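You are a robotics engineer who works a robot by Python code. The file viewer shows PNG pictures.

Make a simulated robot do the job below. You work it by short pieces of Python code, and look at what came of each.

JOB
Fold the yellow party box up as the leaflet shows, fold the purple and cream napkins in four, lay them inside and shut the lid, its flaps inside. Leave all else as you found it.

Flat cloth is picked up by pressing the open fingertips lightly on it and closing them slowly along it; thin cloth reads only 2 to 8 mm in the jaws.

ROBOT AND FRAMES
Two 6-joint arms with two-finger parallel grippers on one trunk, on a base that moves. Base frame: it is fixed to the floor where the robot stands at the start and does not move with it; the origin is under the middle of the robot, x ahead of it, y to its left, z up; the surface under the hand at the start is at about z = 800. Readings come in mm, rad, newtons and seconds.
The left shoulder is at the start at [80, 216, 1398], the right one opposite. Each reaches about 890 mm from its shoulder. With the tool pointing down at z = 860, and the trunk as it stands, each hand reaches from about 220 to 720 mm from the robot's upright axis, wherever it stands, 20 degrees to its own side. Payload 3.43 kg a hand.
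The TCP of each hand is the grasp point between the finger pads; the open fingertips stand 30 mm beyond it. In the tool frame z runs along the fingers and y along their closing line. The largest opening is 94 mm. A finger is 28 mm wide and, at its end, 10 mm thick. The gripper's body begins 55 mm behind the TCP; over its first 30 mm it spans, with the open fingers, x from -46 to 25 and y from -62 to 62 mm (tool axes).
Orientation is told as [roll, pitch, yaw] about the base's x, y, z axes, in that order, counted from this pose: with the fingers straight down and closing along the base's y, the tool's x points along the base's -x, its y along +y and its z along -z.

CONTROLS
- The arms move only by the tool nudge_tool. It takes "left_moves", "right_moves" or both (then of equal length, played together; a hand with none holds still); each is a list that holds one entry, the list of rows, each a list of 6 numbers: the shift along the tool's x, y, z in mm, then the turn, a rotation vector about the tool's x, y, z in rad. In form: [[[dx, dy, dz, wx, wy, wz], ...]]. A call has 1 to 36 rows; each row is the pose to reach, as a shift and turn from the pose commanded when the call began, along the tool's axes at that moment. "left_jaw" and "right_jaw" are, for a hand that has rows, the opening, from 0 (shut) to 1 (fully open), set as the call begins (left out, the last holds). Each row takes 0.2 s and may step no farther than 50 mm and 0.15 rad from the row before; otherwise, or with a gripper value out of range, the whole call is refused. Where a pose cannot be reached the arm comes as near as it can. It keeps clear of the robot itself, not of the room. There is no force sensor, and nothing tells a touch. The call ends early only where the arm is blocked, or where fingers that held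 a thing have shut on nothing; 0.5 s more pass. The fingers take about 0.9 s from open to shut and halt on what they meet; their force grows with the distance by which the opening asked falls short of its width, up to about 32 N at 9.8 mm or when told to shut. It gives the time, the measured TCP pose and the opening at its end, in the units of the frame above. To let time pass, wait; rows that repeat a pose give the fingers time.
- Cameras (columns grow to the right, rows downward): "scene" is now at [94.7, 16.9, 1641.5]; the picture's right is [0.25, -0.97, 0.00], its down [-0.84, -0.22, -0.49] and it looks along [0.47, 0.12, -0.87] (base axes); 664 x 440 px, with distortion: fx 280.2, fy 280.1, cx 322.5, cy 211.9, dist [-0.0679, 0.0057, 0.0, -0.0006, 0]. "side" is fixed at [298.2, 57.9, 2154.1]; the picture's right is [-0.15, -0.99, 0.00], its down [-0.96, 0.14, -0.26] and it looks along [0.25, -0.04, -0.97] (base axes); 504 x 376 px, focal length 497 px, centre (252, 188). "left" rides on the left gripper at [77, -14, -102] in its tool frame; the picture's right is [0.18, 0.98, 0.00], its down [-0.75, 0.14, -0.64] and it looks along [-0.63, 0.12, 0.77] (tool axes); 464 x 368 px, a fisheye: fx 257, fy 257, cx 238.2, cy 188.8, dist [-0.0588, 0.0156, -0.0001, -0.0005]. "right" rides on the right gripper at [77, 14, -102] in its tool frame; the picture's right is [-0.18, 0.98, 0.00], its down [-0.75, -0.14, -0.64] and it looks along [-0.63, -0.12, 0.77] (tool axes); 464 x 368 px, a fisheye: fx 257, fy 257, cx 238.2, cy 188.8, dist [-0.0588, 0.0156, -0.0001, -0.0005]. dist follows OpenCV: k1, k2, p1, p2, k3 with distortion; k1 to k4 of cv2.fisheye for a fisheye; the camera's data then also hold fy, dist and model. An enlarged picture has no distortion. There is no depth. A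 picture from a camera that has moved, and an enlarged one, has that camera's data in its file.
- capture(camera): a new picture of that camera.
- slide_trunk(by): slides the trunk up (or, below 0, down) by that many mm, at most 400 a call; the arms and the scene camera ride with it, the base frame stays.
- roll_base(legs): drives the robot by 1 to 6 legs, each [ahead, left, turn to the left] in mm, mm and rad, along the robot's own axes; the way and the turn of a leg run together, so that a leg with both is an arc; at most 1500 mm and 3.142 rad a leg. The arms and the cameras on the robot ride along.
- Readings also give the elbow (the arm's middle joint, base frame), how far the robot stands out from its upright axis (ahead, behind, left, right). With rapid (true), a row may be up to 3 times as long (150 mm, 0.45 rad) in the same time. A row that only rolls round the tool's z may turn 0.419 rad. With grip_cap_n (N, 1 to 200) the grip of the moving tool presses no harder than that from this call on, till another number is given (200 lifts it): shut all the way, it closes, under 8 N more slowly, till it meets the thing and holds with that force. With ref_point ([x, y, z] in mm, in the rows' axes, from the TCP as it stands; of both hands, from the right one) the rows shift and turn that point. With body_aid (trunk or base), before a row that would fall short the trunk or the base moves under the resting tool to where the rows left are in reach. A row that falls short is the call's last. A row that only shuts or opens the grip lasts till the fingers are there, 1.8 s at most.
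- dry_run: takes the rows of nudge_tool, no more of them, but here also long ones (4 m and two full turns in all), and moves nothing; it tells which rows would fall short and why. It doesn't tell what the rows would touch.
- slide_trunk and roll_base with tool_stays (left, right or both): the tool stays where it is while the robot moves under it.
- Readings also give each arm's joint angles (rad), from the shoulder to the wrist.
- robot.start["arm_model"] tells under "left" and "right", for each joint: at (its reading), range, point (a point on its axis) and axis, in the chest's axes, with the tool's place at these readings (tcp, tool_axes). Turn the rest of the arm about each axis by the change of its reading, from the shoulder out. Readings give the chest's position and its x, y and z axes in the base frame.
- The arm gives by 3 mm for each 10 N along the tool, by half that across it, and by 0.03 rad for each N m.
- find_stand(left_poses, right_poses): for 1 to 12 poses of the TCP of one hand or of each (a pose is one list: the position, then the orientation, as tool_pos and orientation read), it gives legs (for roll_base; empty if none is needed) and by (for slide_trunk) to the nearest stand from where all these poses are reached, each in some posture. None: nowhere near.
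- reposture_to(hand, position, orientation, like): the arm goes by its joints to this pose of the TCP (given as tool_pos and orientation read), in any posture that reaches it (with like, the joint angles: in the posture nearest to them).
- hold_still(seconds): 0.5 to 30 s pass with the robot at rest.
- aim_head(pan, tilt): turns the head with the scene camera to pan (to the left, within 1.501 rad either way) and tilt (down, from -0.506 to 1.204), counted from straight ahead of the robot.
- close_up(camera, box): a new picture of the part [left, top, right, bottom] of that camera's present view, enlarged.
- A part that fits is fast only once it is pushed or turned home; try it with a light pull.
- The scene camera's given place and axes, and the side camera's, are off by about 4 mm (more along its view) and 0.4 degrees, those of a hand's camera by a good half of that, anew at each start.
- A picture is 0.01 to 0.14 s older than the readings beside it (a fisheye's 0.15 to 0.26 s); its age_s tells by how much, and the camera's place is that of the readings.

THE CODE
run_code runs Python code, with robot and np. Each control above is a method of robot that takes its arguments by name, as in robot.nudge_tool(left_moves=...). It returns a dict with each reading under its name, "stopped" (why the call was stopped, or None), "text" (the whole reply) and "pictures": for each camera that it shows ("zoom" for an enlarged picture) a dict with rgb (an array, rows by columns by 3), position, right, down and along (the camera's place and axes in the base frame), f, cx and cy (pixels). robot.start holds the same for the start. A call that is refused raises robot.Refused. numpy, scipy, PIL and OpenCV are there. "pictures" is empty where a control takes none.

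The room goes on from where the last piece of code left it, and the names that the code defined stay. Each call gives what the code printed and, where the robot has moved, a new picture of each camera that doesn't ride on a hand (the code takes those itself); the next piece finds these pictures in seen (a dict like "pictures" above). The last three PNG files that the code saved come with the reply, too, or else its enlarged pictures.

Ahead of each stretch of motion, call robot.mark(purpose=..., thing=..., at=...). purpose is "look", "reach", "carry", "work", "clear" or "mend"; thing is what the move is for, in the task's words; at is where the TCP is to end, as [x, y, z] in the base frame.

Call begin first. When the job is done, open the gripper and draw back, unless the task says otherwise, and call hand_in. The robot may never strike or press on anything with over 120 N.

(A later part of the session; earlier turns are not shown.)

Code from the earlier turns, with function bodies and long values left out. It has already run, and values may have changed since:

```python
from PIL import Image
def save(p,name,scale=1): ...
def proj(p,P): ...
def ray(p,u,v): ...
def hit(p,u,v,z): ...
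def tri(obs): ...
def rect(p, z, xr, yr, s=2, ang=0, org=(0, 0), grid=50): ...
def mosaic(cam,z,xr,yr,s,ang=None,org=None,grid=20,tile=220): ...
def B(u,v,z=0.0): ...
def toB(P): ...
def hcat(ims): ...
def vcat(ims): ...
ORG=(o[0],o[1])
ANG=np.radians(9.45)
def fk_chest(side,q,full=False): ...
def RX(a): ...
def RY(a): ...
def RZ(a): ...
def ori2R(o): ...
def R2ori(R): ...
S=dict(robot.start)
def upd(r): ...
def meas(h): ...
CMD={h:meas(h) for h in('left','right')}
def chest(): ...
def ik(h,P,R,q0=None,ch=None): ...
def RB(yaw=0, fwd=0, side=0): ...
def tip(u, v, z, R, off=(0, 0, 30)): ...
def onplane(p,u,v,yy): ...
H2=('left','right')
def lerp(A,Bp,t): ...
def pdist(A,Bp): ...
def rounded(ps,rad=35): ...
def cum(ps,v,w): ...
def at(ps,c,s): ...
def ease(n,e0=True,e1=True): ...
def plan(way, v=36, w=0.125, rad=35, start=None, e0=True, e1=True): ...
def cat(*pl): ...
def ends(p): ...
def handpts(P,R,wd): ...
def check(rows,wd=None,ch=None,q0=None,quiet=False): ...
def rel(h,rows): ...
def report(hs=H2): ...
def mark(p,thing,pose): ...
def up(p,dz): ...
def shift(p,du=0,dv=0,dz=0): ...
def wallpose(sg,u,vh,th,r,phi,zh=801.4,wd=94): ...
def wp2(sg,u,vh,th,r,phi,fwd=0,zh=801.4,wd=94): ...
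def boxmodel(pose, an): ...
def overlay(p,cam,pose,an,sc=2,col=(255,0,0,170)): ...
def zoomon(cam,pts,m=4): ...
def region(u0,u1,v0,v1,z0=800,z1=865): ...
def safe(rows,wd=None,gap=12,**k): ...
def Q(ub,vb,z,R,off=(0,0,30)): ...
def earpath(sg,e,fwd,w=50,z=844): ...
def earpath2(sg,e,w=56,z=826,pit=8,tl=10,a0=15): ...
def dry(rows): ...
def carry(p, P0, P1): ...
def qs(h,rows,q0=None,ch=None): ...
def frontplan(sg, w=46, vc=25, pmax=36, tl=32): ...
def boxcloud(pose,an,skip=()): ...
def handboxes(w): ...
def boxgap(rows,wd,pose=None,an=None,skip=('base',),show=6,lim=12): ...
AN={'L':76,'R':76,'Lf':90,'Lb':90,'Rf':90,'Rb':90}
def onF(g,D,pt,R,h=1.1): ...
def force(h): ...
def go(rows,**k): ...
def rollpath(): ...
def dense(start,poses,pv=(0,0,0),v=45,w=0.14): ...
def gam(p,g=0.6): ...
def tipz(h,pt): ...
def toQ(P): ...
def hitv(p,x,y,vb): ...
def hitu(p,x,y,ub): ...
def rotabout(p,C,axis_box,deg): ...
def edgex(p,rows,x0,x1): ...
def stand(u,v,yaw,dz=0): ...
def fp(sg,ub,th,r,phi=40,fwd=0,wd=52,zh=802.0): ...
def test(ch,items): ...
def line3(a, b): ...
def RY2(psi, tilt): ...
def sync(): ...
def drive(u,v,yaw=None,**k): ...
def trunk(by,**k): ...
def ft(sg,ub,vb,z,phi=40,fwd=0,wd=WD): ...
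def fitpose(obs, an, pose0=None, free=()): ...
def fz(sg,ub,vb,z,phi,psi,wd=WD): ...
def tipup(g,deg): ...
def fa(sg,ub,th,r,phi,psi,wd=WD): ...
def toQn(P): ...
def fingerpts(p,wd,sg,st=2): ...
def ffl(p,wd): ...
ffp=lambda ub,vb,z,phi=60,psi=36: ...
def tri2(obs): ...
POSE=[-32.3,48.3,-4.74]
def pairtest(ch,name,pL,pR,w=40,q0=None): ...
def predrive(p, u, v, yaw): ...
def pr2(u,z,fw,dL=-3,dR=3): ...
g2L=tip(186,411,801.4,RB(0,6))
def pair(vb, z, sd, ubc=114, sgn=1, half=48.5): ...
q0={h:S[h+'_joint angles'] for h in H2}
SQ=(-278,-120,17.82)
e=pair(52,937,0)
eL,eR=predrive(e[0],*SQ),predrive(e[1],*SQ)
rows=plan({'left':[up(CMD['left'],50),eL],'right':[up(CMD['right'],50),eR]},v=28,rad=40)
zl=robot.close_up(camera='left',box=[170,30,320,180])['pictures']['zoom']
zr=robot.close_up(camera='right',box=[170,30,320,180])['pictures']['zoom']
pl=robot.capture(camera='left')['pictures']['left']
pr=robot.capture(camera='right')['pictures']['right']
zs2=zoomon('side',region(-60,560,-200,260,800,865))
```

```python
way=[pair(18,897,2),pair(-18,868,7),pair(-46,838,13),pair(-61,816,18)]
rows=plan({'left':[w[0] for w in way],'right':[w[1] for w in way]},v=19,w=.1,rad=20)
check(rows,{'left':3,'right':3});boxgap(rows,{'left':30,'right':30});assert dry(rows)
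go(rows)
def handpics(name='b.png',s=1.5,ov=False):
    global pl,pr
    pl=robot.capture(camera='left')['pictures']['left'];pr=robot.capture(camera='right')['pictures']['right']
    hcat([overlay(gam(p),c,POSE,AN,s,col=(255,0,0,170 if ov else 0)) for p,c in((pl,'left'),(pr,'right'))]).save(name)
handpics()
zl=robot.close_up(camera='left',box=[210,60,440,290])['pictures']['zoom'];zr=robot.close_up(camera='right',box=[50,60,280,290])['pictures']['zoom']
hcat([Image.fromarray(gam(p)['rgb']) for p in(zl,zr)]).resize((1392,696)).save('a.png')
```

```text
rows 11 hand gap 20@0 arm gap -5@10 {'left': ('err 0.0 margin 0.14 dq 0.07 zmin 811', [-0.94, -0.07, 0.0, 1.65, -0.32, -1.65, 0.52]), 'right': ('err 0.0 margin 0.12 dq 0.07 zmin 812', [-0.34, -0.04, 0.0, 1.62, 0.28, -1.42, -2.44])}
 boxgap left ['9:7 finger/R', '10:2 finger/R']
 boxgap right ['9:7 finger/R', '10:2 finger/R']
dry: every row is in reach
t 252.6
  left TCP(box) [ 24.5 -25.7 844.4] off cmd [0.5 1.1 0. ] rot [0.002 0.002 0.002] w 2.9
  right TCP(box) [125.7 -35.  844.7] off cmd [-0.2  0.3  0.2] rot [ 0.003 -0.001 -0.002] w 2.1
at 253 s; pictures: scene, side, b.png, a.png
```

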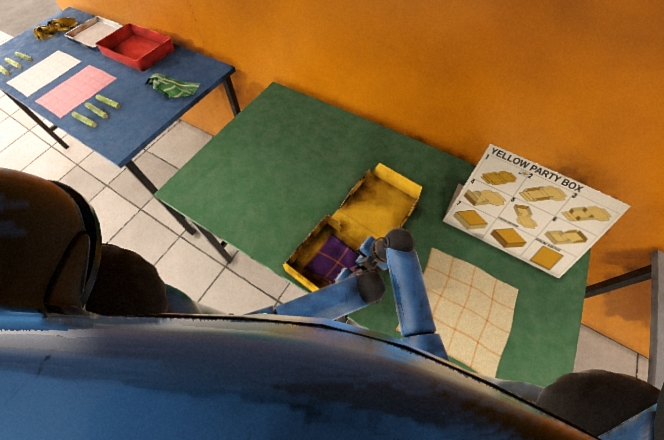

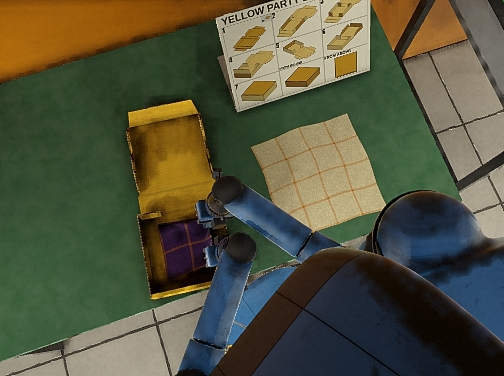

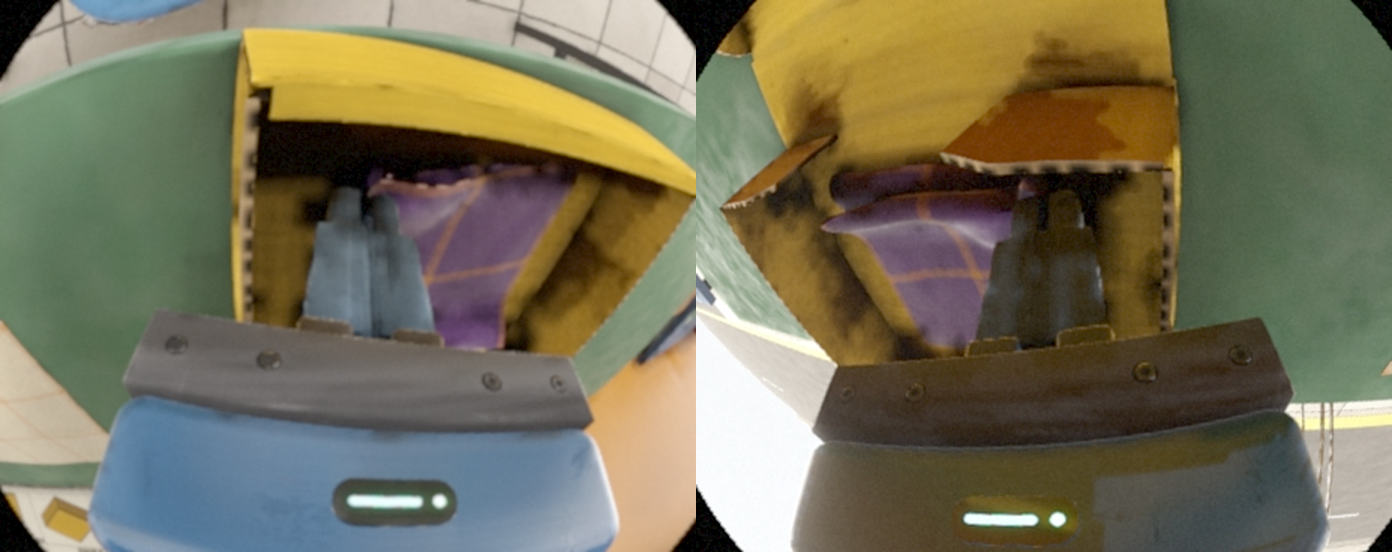

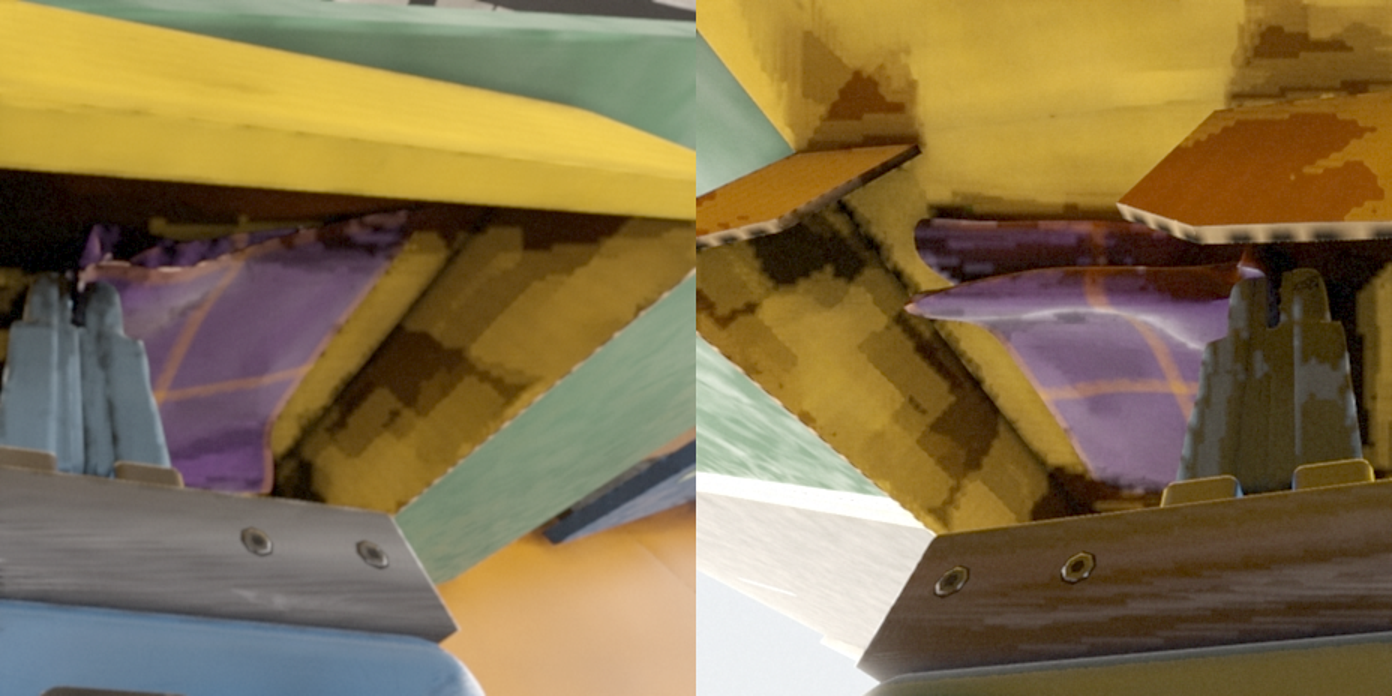

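```python
print(tri2([(zl,'left',270/1.5,490/1.5),(zr,'right',(910-696)/1.5,305/1.5)]))
mark('clear','purple napkin',pair(-60,905,4)[0])
go({'left':[CMD['left']],'right':[CMD['right']]},lj=22,rj=22,cap=200,quiet=True)
way=[pair(-66,850,14),pair(-66,905,4)]
rows=plan({'left':[w[0] for w in way],'right':[w[1] for w in way]},v=30,rad=20)
check(rows,{'left':22,'right':22});boxgap(rows,{'left':22,'right':22});go(rows)
handpics()
zs2=zoomon('side',region(-50,210,-90,170,800,865));save(gam(zs2),'a.png',2)
zc=zoomon('scene',region(-50,210,-90,170,800,865));save(gam(zc),'c.png',1.5)
```

```text
(array([171.3,  68.8, 829.3]), [0.8, 0.8])
rows 4 hand gap 20@1 arm gap -5@0 {'left': ('err 0.0 margin 0.19 dq 0.11 zmin 821', [-0.8, -0.12, 0.0, 2.01, -0.11, -1.82, 0.37]), 'right': ('err 0.0 margin 0.14 dq 0.13 zmin 822', [-0.44, 0.07, 0.0, 1.81, 0.1, -1.87, -2.28])}
 boxgap left ['0:10 finger/R']
 boxgap right ['0:10 finger/R']
t 254.6
  left TCP(box) [ 24.  -23.3 934.9] off cmd [-0.2  1.4  0.1] rot [-0.     0.001  0.   ] w 21.9
  right TCP(box) [126.1 -31.7 934.8] off cmd [ 0.   1.5 -0.1] rot [-0.005 -0.002 -0.003] w 22.0
at 255 s; pictures: scene, side, b.png, a.png, c.png
```

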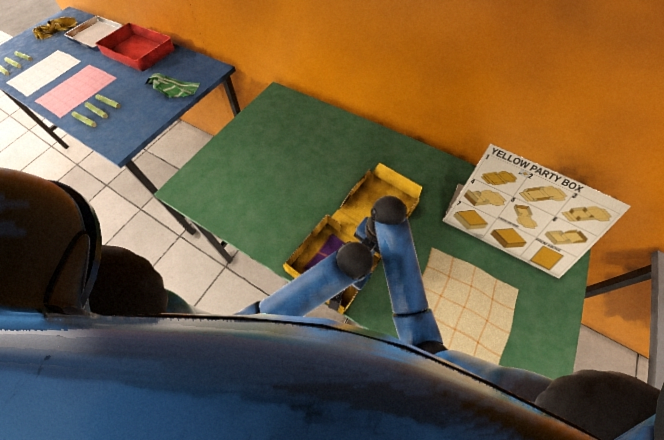

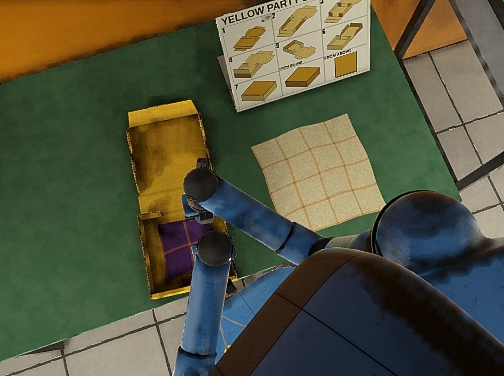

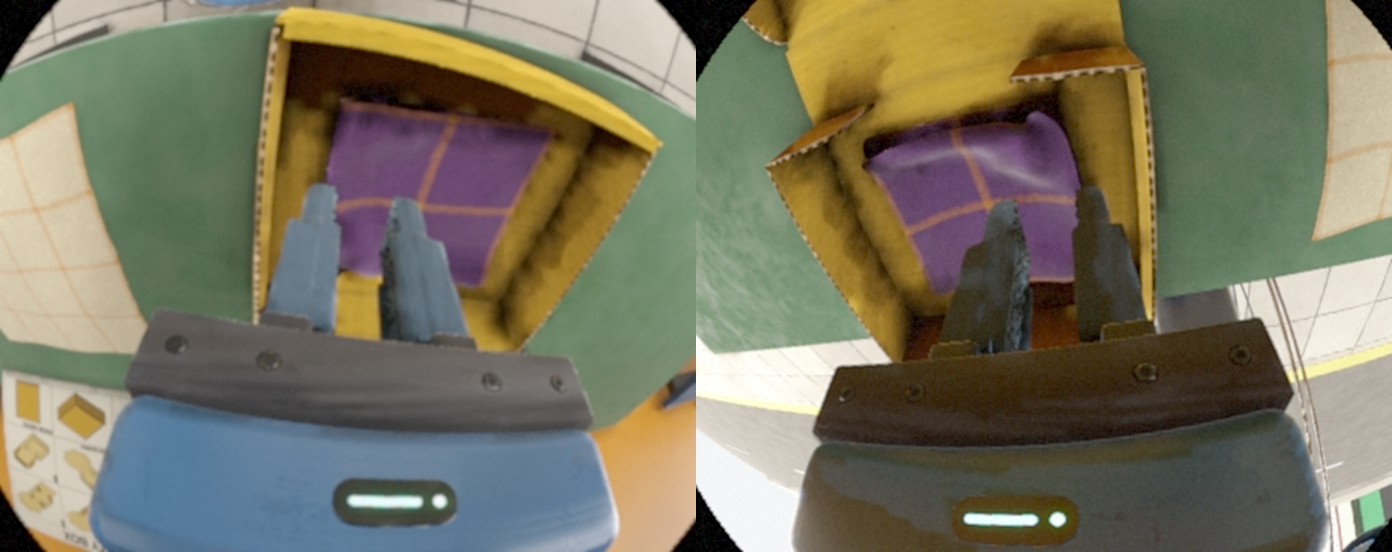

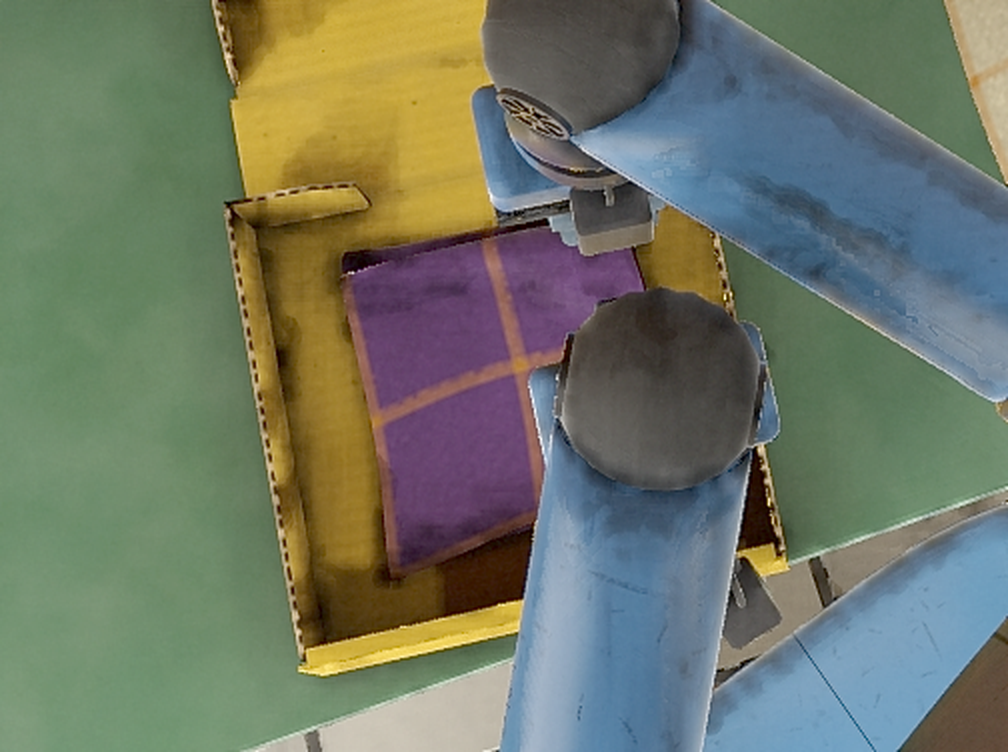

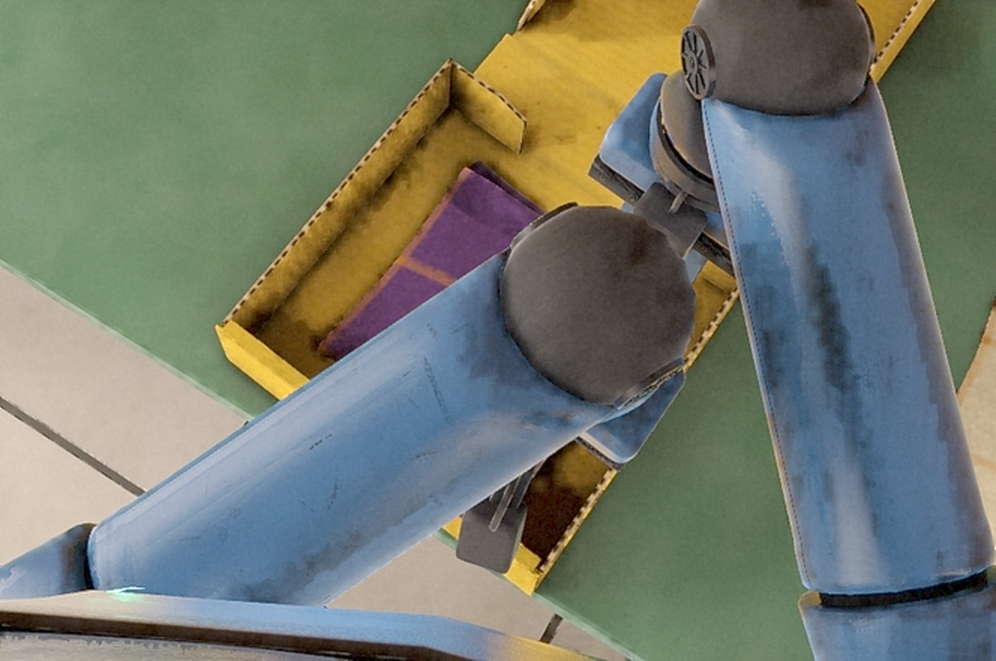

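```python
SC=(-268,-150,-18)
Lt=predrive(tip(152,-243,915,RB(-90,3)),*SC);Rt=predrive(tip(162,-494,915,RB(90,3)),*SC)
print(toB(Lt[0]),toB(Rt[0]))
rows=plan({'left':[shift(lerp(CMD['left'],Lt,.3),-20,30,0),Lt],'right':[shift(lerp(CMD['right'],Rt,.35),0,-30,0),Rt]},rad=30)
check(rows,{'left':42,'right':42});boxgap(rows,{'left':42,'right':42});dry(rows)
ch=stand(*SC,-45)
pairtest(ch,'pick',tip(156,-243,800,RB(-90)),tip(166,-494,800,RB(90)))
pairtest(ch,'top',tip(350,-243,950,RB(-90,24)),tip(350,-494,950,RB(90,24)))
pairtest(ch,'lay',tip(185,-243,812,RB(-90,35)),tip(185,-494,812,RB(90,35)))
q0={'right':[0,.2,0,1.6,0,-1.8,0],'left':[0,.2,0,1.6,0,-1.8,2.5]}
pairtest(ch,'pick2',tip(290,-368,800,RB(180,-4)),tip(190,-368,800,RB(0,6)),q0=q0)
```

```text
[115.2735885   43.50033382 944.95888604] [ 268.89979555 -155.24570641  944.95888604]
rows 9 hand gap 31@0 arm gap 23@0 {'left': ('err 0.0 margin 0.14 dq 0.20 zmin 902', [-0.49, 0.09, 0.0, 1.82, -0.04, -1.87, -0.78]), 'right': ('err 0.0 margin 0.13 dq 0.09 zmin 903', [-0.03, 0.2, 0.0, 1.68, 0.02, -1.83, -1.84])}
 boxgap left []
 boxgap right []
dry: every row is in reach
pick: rows 1 hand gap 159@0 arm gap 140@0 {'left': ('err 0.0 margin 0.20 dq 0.70 zmin 800', [-0.46, 0.11, 0.0, 1.7, 0.0, -1.81, -0.8]), 'right': ('err 0.0 margin 0.24 dq 0.33 zmin 800', [-0.05, 0.24, 0.0, 1.53, -0.0, -1.77, -1.83])}
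top: rows 1 hand gap 159@0 arm gap 146@0 {'left': ('err 0.0 margin 0.25 dq 0.46 zmin 938', [-0.31, 0.4, 0.0, 1.7, -0.24, -1.75, -1.04]), 'right': ('err 0.0 margin 0.41 dq 0.35 zmin 938', [-0.1, 0.55, 0.0, 1.45, 0.09, -1.6, -1.77])}
lay: rows 1 hand gap 159@0 arm gap 136@0 {'left': ('err 0.0 margin 0.61 dq 0.93 zmin 795', [-0.68, -0.09, 0.0, 1.82, -0.51, -1.4, -0.57]), 'right': ('err 0.0 margin 0.76 dq 0.64 zmin 795', [0.04, -0.07, 0.0, 1.81, 0.22, -1.16, -1.95])}
pick2: rows 1 hand gap 23@0 arm gap 52@0 {'left': ('err 128.5 margin 0.00 dq 1.57 zmin 799', [-0.25, 0.99, 0.0, 0.03, 0.52, -1.06, 3.0]), 'right': ('err 0.0 margin 0.33 dq 0.34 zmin 799', [-0.34, 0.19, 0.0, 1.58, -0.0, -1.67, 0.03])}
at 255 s; pictures: scene, side
```

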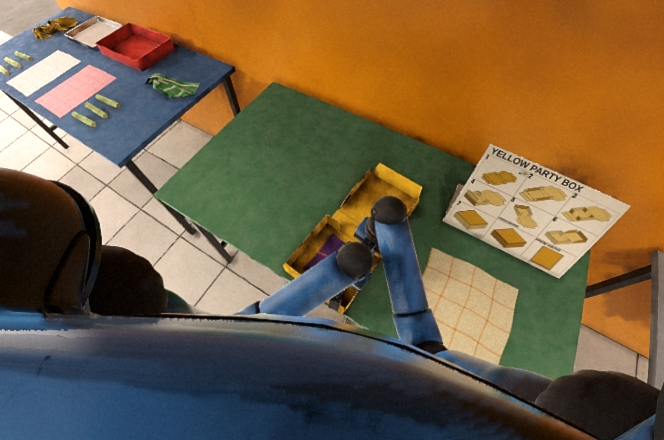

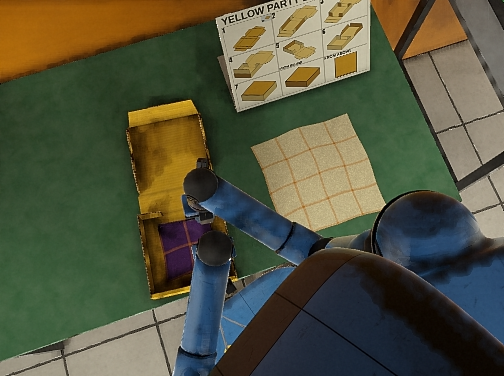

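```python
mark('reach','cream napkin',tip(156,-243,800,RB(-90)))
if go(rows,lj=42,rj=42):drive(*SC);report()
handpics()
a=rect(pl,801.5,(-20,340),(-350,-190),2.6,ANG,ORG,20);b=rect(pr,801.5,(-20,340),(-550,-390),2.6,ANG,ORG,20)
hcat([a,b]).save('a.png')
```

```text
t 257.0
  left TCP(box) [115.5  44.9 944.3] off cmd [ 0.2  1.4 -0.7] rot [-0.004  0.001 -0.003] w 41.8
  right TCP(box) [ 268.7 -154.3  945.3] off cmd [-0.2  1.   0.3] rot [-0.002  0.002 -0.001] w 42.2
stopped None t 259.3 axis [-264.3 -149.2    0. ] heading -17.24
  left TCP(box) [ 152.5 -238.8  944.6] off cmd [0. 0. 0.] rot [0. 0. 0.] w 41.8
  right TCP(box) [ 163.3 -489.7  945.2] off cmd [0. 0. 0.] rot [0. 0. 0.] w 42.2
at 259 s; pictures: scene, side, b.png, a.png
```

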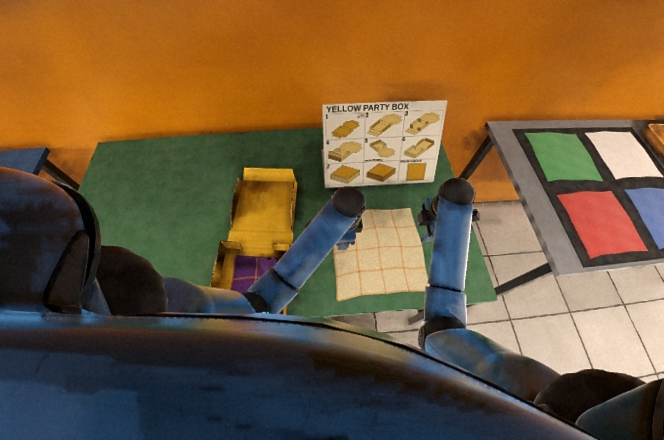

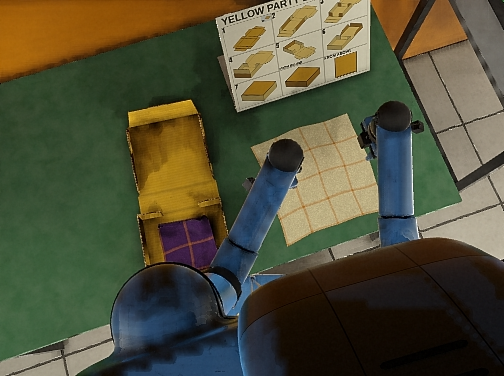

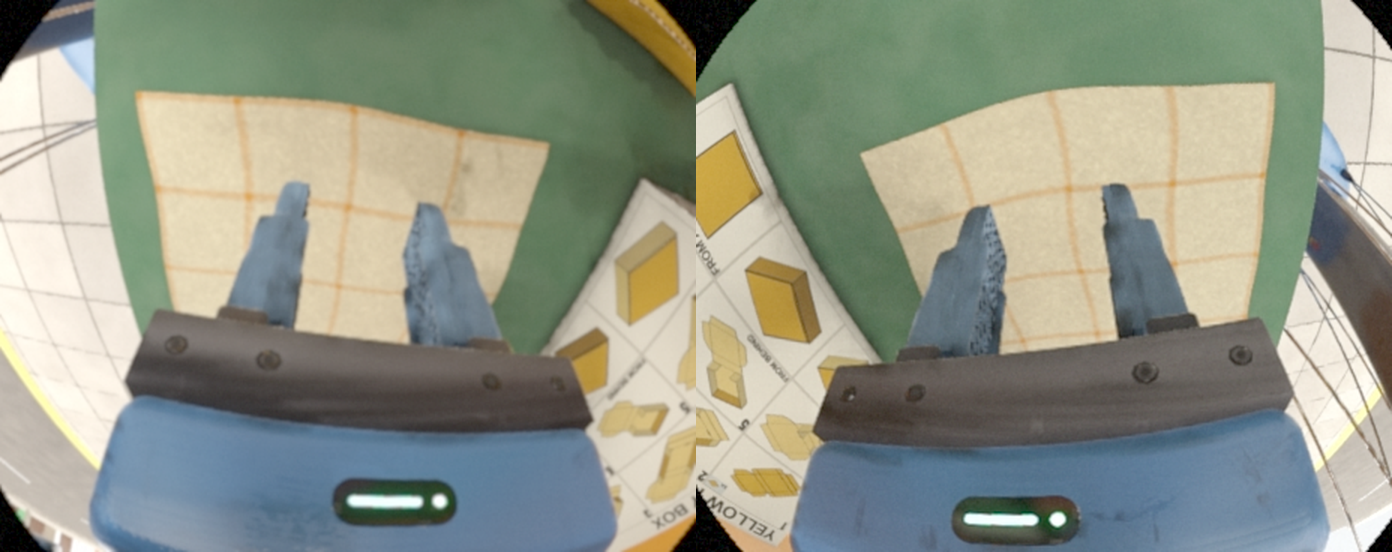

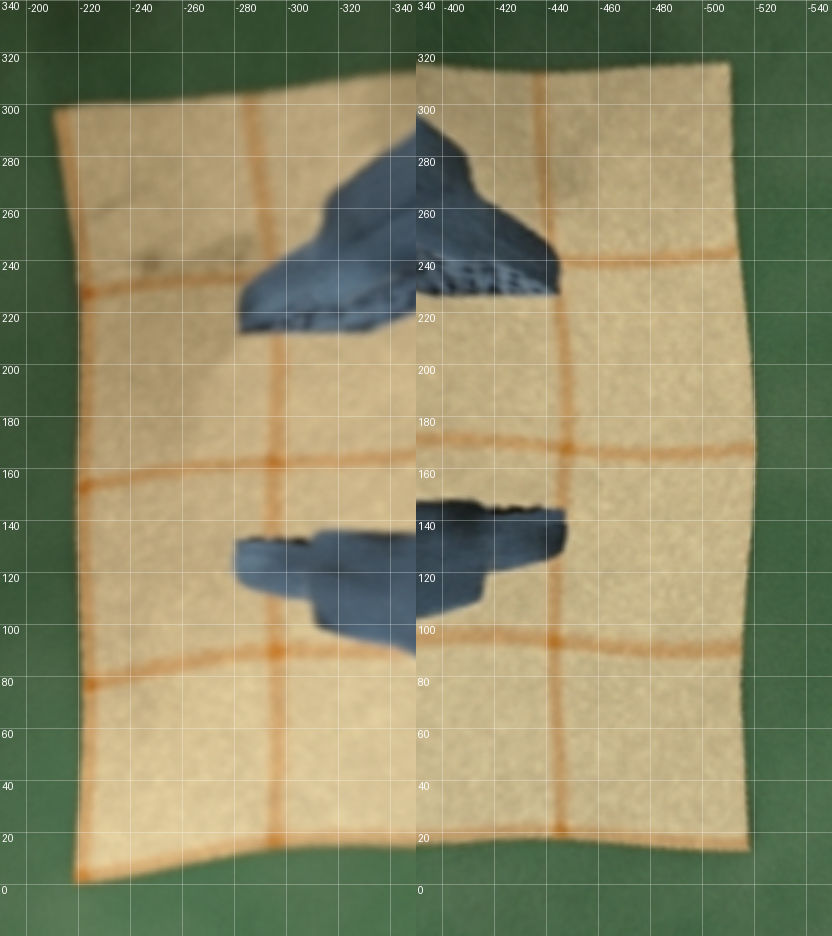

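```python
gL=tip(153.8,-244,799.4,RB(-90));gR=tip(164,-495,799.4,RB(91))
mark('reach','cream napkin, its middle line',gL)
trunk(-85)
rows=plan({'left':[up(gL,12),gL],'right':[up(gR,12),gR]},v=16,rad=8)
safe(rows,{'left':42,'right':42});boxgap(rows,{'left':42,'right':42})
go(rows)
go({'left':[gL],'right':[gR]},lj=0,rj=0,cap=7)
handpics()
```

```text
trunk None [202.0, -44.3, 1352.7]
rows 2 hand gap 158@1 arm gap 139@1 {'left': ('err 0.0 margin 0.16 dq 0.07 zmin 799', [-0.48, 0.11, 0.0, 1.7, 0.0, -1.81, -0.79]), 'right': ('err 0.0 margin 0.20 dq 0.08 zmin 799', [-0.03, 0.22, 0.0, 1.55, -0.0, -1.77, -1.86])}
 boxgap left []
 boxgap right []
t 261.8
  left TCP(box) [ 153.3 -243.5  831.3] off cmd [-0.5  0.5  1.9] rot [ 0.002 -0.003  0.003] w 41.6
  right TCP(box) [ 164.1 -494.5  831.4] off cmd [0.1 0.5 2. ] rot [-0.001 -0.005  0.001] w 42.0
t 264.9
  left TCP(box) [ 153.2 -243.9  831.3] off cmd [-0.6  0.1  1.9] rot [ 0.002 -0.003  0.001] w 2.1
  right TCP(box) [ 163.9 -494.8  831.4] off cmd [-0.1  0.2  2. ] rot [ 0.003 -0.004 -0.001] w 2.1
at 265 s; pictures: scene, side, b.png
```

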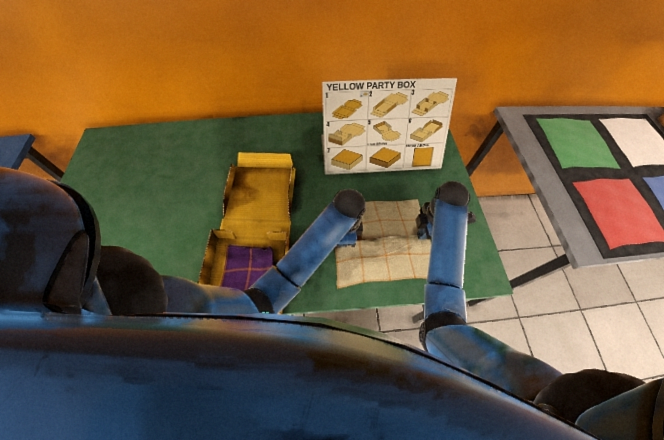

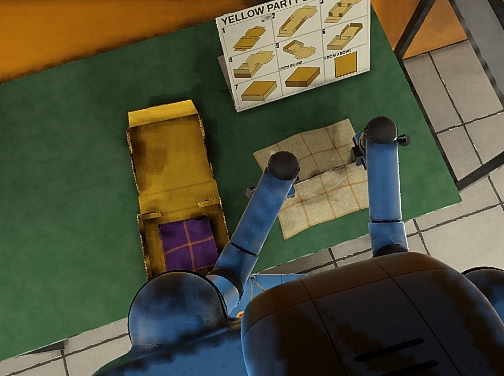

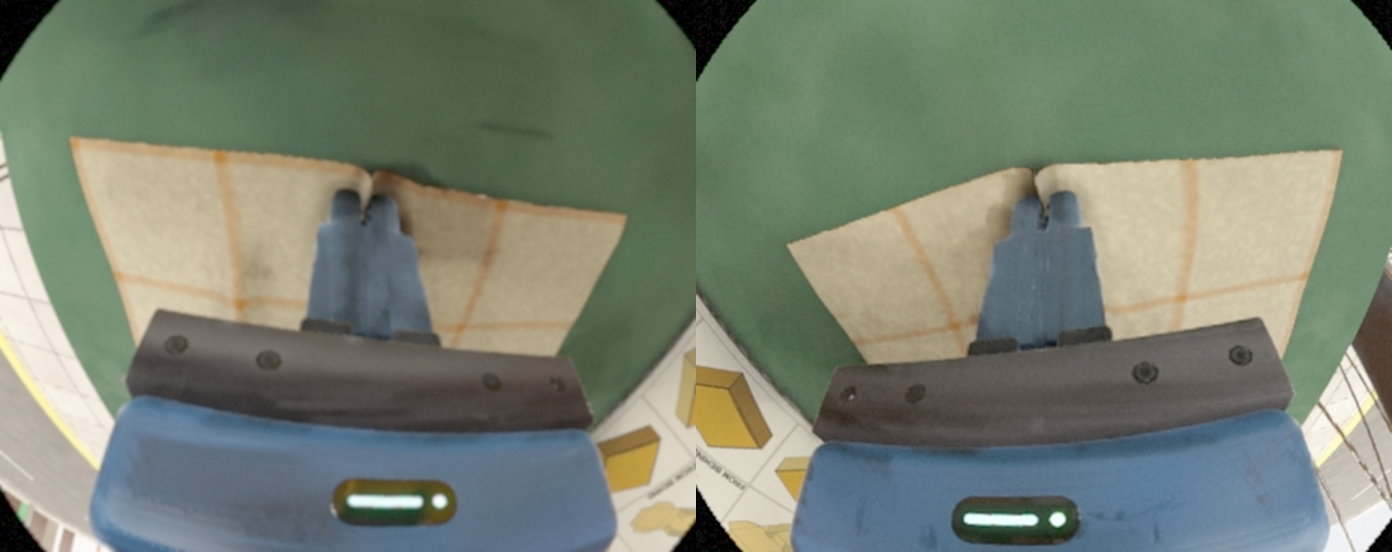

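```python
def pc2(u,z,fw,d=0):return tip(u-d,-243,z,RB(-90,fw)),tip(u+d,-496,z,RB(90,fw))
way=[pc2(162,860,8,4),pc2(190,925,22,3),pc2(255,952,24,1),pc2(348,952,22)]
rows=plan({'left':[w[0] for w in way],'right':[w[1] for w in way]},v=27,rad=35)
safe(rows,{'left':3,'right':3});assert dry(rows)
mark('work','cream napkin, first fold',pc2(175,815,35)[0])
go(rows);handpics('a.png')
assert S['left_width']>1 and S['right_width']>1
way=[pc2(328,925,22),pc2(278,876,26),pc2(228,836,31),pc2(198,818,35),pc2(174,815,35)]
rows=plan({'left':[w[0] for w in way],'right':[w[1] for w in way]},v=19,rad=20)
safe(rows,{'left':3,'right':3});boxgap(rows,{'left':24,'right':24});assert dry(rows)
go(rows);handpics('b.png')
mosaic('side',802,(100,360),(-570,-170),2.4,grid=50).save('c.png')
```

```text
rows 13 hand gap 159@0 arm gap 140@0 {'left': ('err 0.0 margin 0.10 dq 0.09 zmin 812', [-0.32, 0.42, 0.0, 1.69, -0.22, -1.79, -1.04]), 'right': ('err 0.0 margin 0.18 dq 0.11 zmin 812', [-0.08, 0.57, 0.0, 1.45, 0.08, -1.64, -1.77])}
dry: every row is in reach
t 268.0
  left TCP(box) [ 336.6 -242.7  979.5] off cmd [-0.1  0.3 -0.3] rot [ 0.002  0.    -0.001] w 2.1
  right TCP(box) [ 336.6 -495.1  979. ] off cmd [-0.2  0.9 -0.8] rot [ 0.002 -0.003  0.002] w 2.3
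rows 15 hand gap 161@4 arm gap 136@14 {'left': ('err 0.0 margin 0.23 dq 0.06 zmin 808', [-0.73, -0.1, 0.0, 1.84, -0.52, -1.42, -0.55]), 'right': ('err 0.0 margin 0.37 dq 0.06 zmin 808', [0.07, -0.11, 0.0, 1.86, 0.23, -1.18, -1.98])}
 boxgap left []
 boxgap right []
dry: every row is in reach
t 272.1
  left TCP(box) [ 156.3 -242.8  839.5] off cmd [-0.5  0.2 -0.1] rot [-0.002 -0.    -0.001] w 2.1
  right TCP(box) [ 156.7 -495.2  839. ] off cmd [-0.1  0.8 -0.6] rot [-0.001  0.004 -0.001] w 2.3
at 272 s; pictures: scene, side, a.png, b.png, c.png
```

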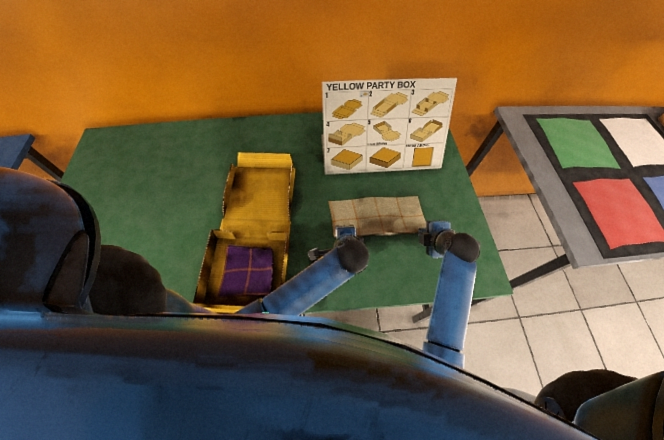

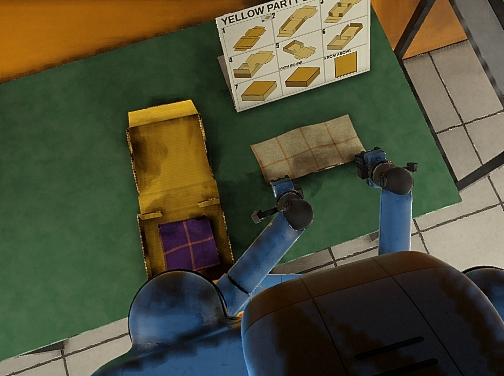

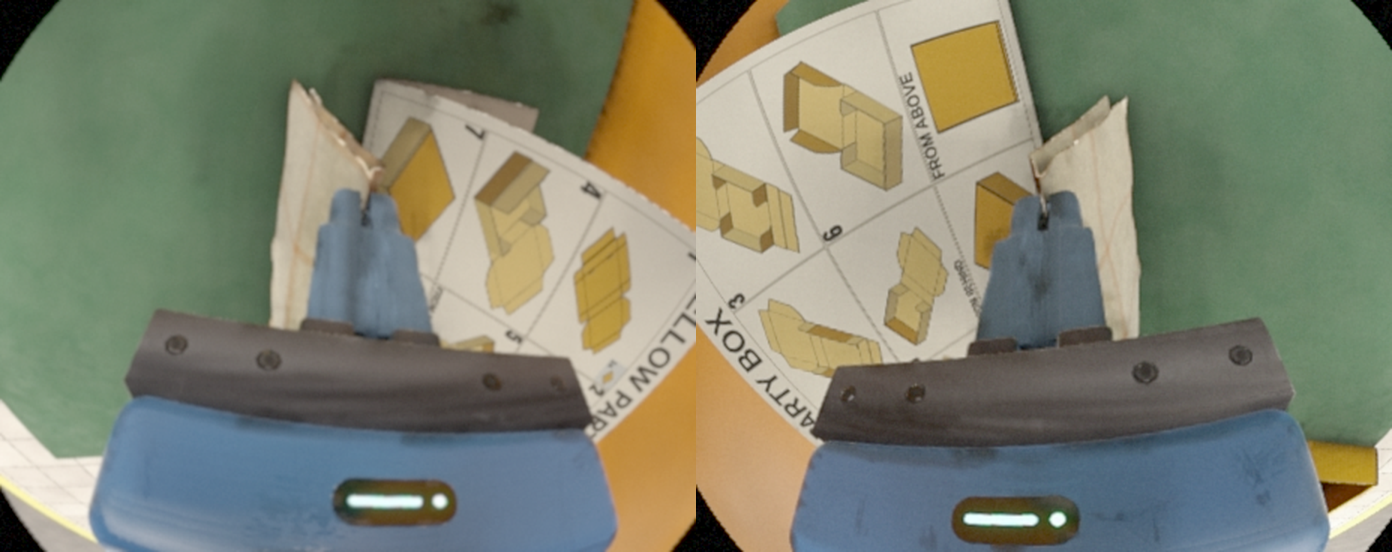

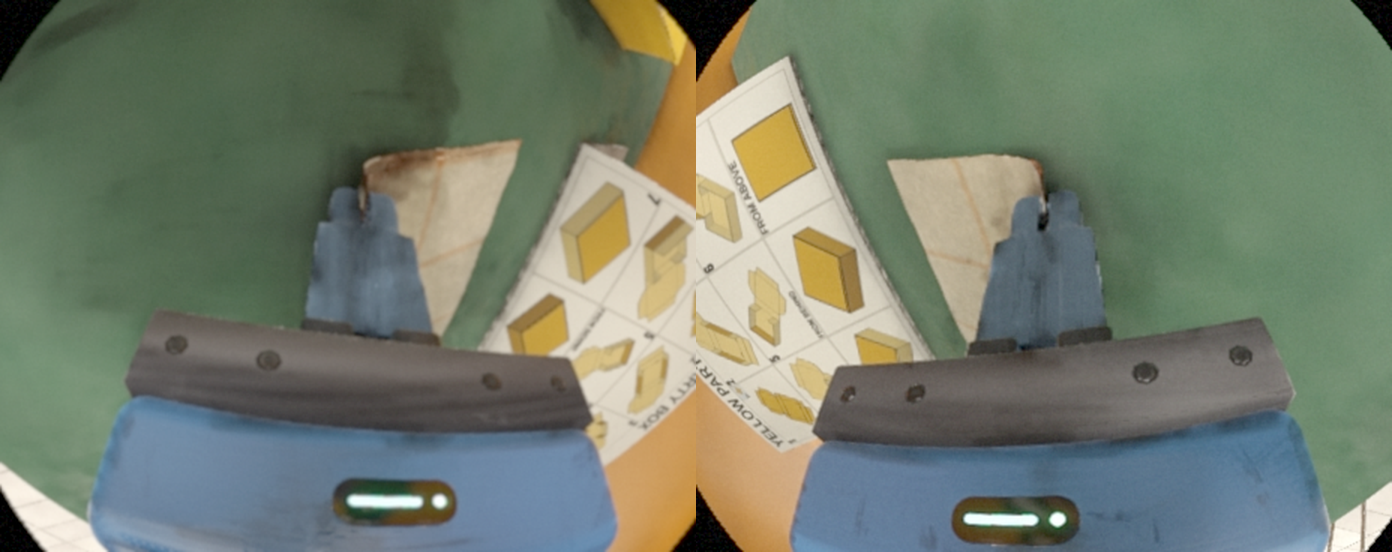

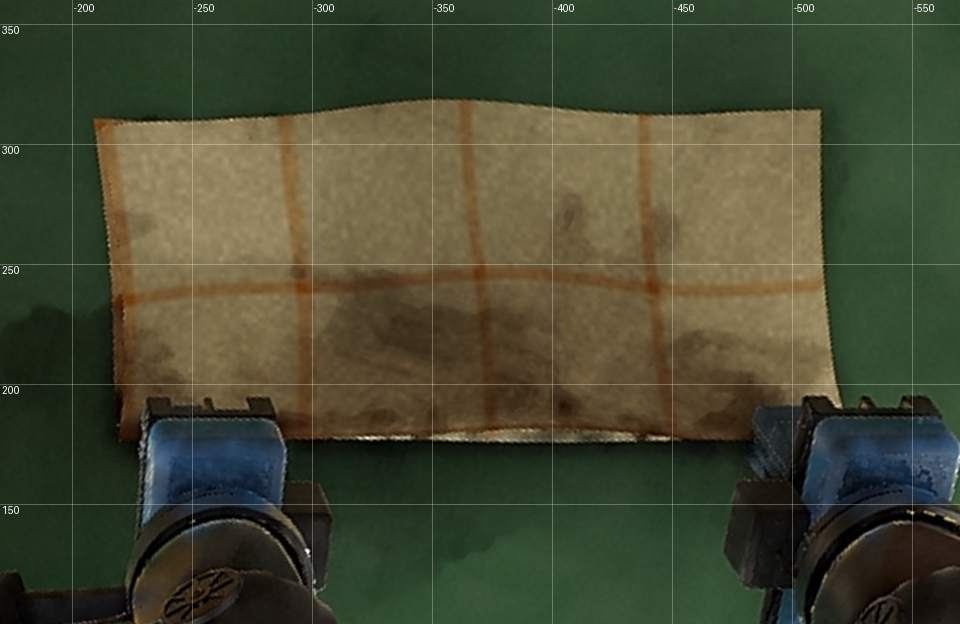

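```python
def along(p,d):return (p[0]+p[1]@np.array([0,0,d]),p[1])
pR=tip(172,-368,870,RB(0,10));pL=tip(292,-358,870,RB(-180,-2,-4))
rows=plan({'left':[shift(along(CMD['left'],-42),-8,0,0),tip(200,-262,880,RB(-125,18,-3)),pL],'right':[shift(along(CMD['right'],-42),-8,0,0),tip(150,-455,878,RB(55,20)),pR]},rad=25)
q=safe(rows,{'left':44,'right':44});boxgap(rows,{'left':44,'right':44});assert dry(rows)
mark('clear','cream napkin',rows['left'][2])
go({'left':[CMD['left']],'right':[CMD['right']]},lj=22,rj=22,cap=200,quiet=True)
go({h:rows[h][:3] for h in rows},quiet=True)
mark('reach','cream napkin, middle of the strip',tip(290,-366,800,RB(180)))
go({h:rows[h][3:] for h in rows},lj=44,rj=44)
handpics()
a=rect(pl,802,(130,340),(-550,-190),2.8,ANG,ORG,20);b=rect(pr,802,(130,340),(-550,-190),2.8,ANG,ORG,20)
vcat([a,b]).save('a.png')
```

```text
rows 17 hand gap 37@12 arm gap 32@16 {'left': ('err 0.0 margin 0.23 dq 0.17 zmin 809', [-0.42, 0.64, 0.0, 1.1, 0.08, -1.73, -2.41]), 'right': ('err 0.0 margin 0.17 dq 0.15 zmin 809', [-0.33, 0.13, 0.0, 1.89, -0.01, -1.84, 0.03])}
 boxgap left []
 boxgap right []
dry: every row is in reach
t 278.1
  left TCP(box) [ 292.7 -355.5  898.9] off cmd [-0.3  0.5 -1. ] rot [-0.001  0.002  0.   ] w 44.1
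  right TCP(box) [ 167.6 -366.6  898. ] off cmd [ 0.8  1.4 -1.5] rot [-0.005  0.005 -0.002] w 44.3
at 278 s; pictures: scene, side, b.png, a.png
```

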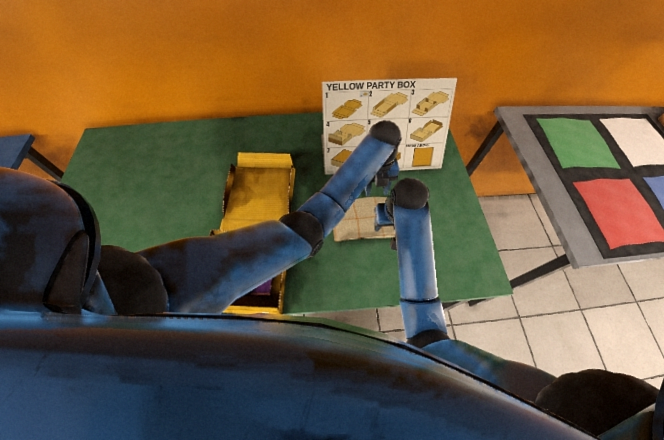

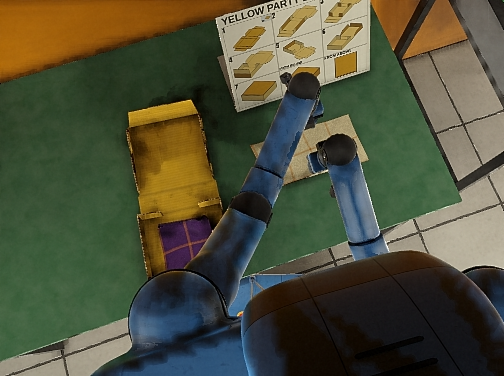

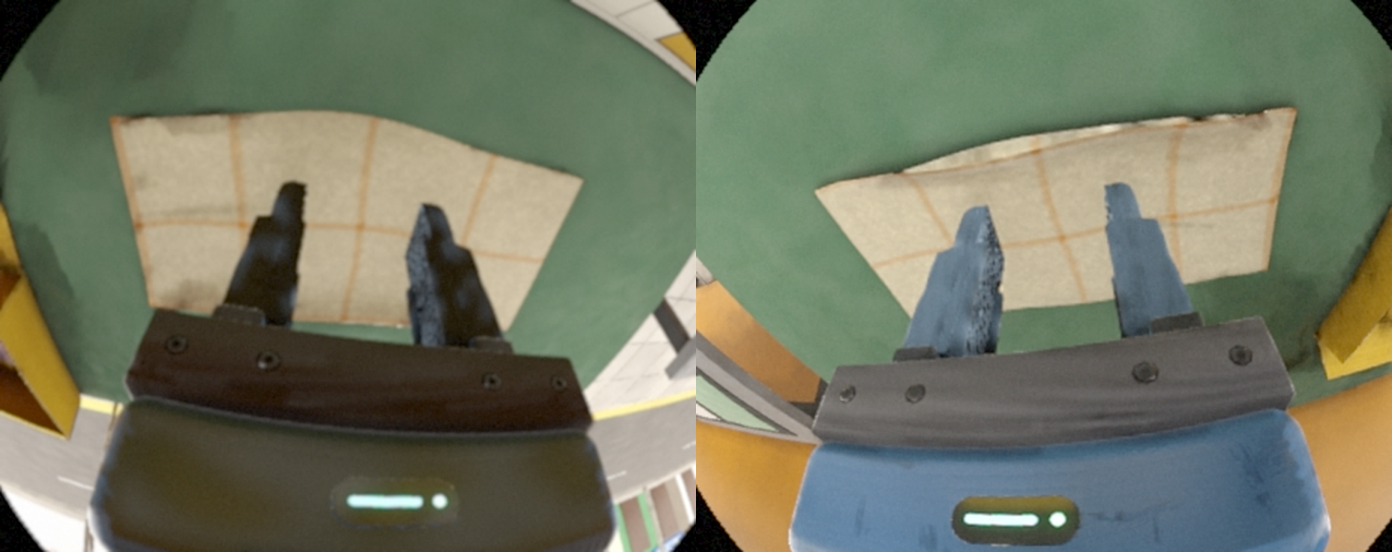

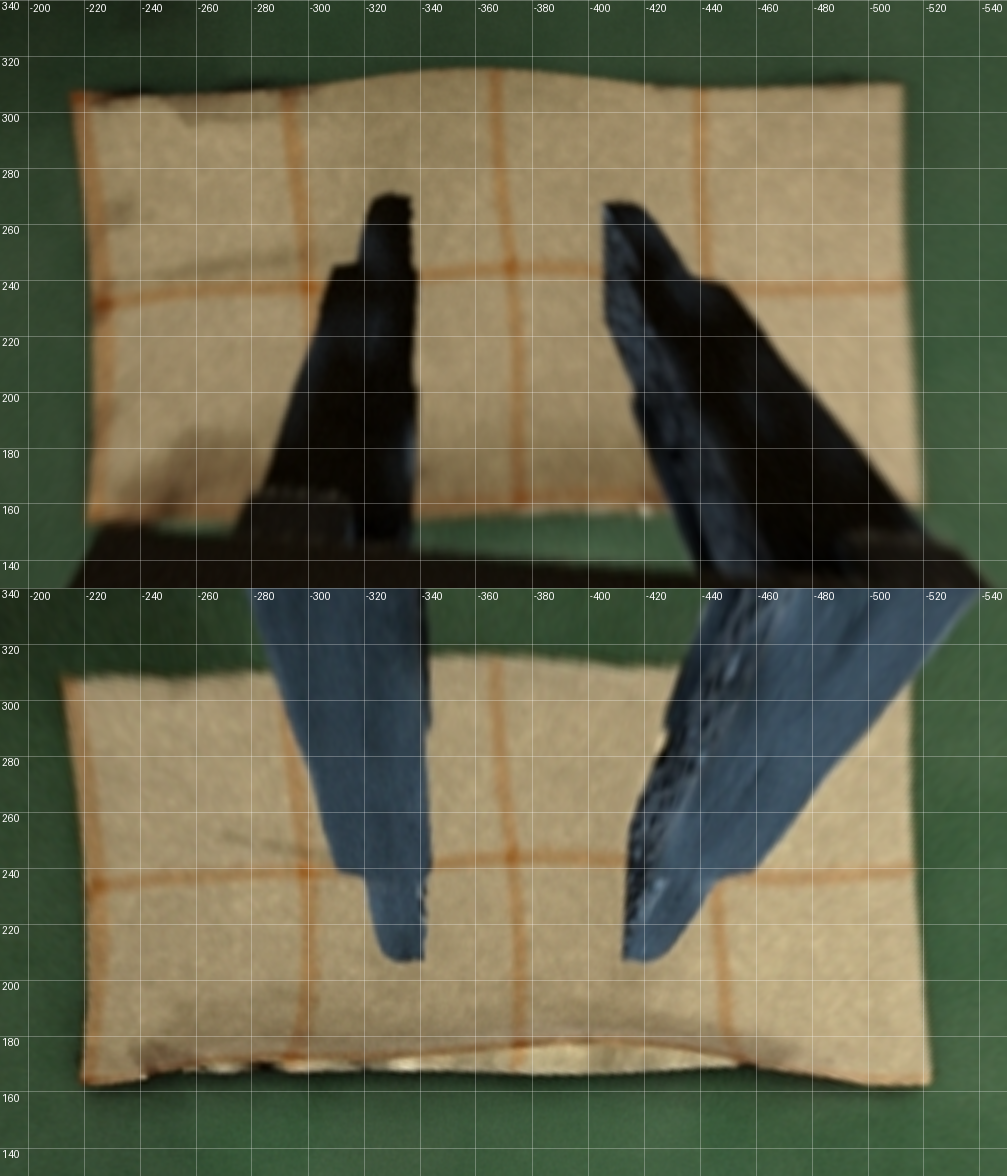

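```python
g2R=tip(187,-369.7,801.2,RZ(3)@RB(0,6));g2L=tip(284,-365,800.5,RZ(3)@RB(-180,-4))
rows=plan({'left':[up(g2L,25),g2L],'right':[up(g2R,25),g2R]},v=22,rad=15)
check(rows,{'left':44,'right':44});assert dry(rows)
go(rows)
go({'left':[g2L],'right':[g2R]},lj=0,rj=0,cap=7)
handpics()
zl=robot.close_up(camera='left',box=[190,70,290,170])['pictures']['zoom'];zr=robot.close_up(camera='right',box=[190,70,290,170])['pictures']['zoom']
hcat([Image.fromarray(gam(p)['rgb']) for p in(zl,zr)]).resize((1392,696)).save('a.png')
```

```text
rows 4 hand gap 20@3 arm gap 2@2 {'left': ('err 0.0 margin 0.30 dq 0.12 zmin 800', [-0.45, 0.73, 0.0, 0.72, 0.05, -1.5, -2.34]), 'right': ('err 0.0 margin 0.18 dq 0.09 zmin 800', [-0.32, 0.17, 0.0, 1.62, 0.0, -1.68, -0.03])}
dry: every row is in reach
t 279.4
  left TCP(box) [ 285.5 -364.7  832.7] off cmd [-0.6  0.2  2.3] rot [-0.003 -0.002 -0.   ] w 44.1
  right TCP(box) [ 184.8 -368.3  832.8] off cmd [0.9 1.6 1.8] rot [ 0.001 -0.003 -0.002] w 44.3
t 282.7
  left TCP(box) [ 285.4 -364.7  832.7] off cmd [-0.7  0.2  2.3] rot [ 0.005 -0.008 -0.001] w 9.7
  right TCP(box) [ 185.2 -368.   833.4] off cmd [1.3 1.9 2.4] rot [-0.002 -0.002 -0.003] w 5.3
at 283 s; pictures: scene, side, b.png, a.png
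```

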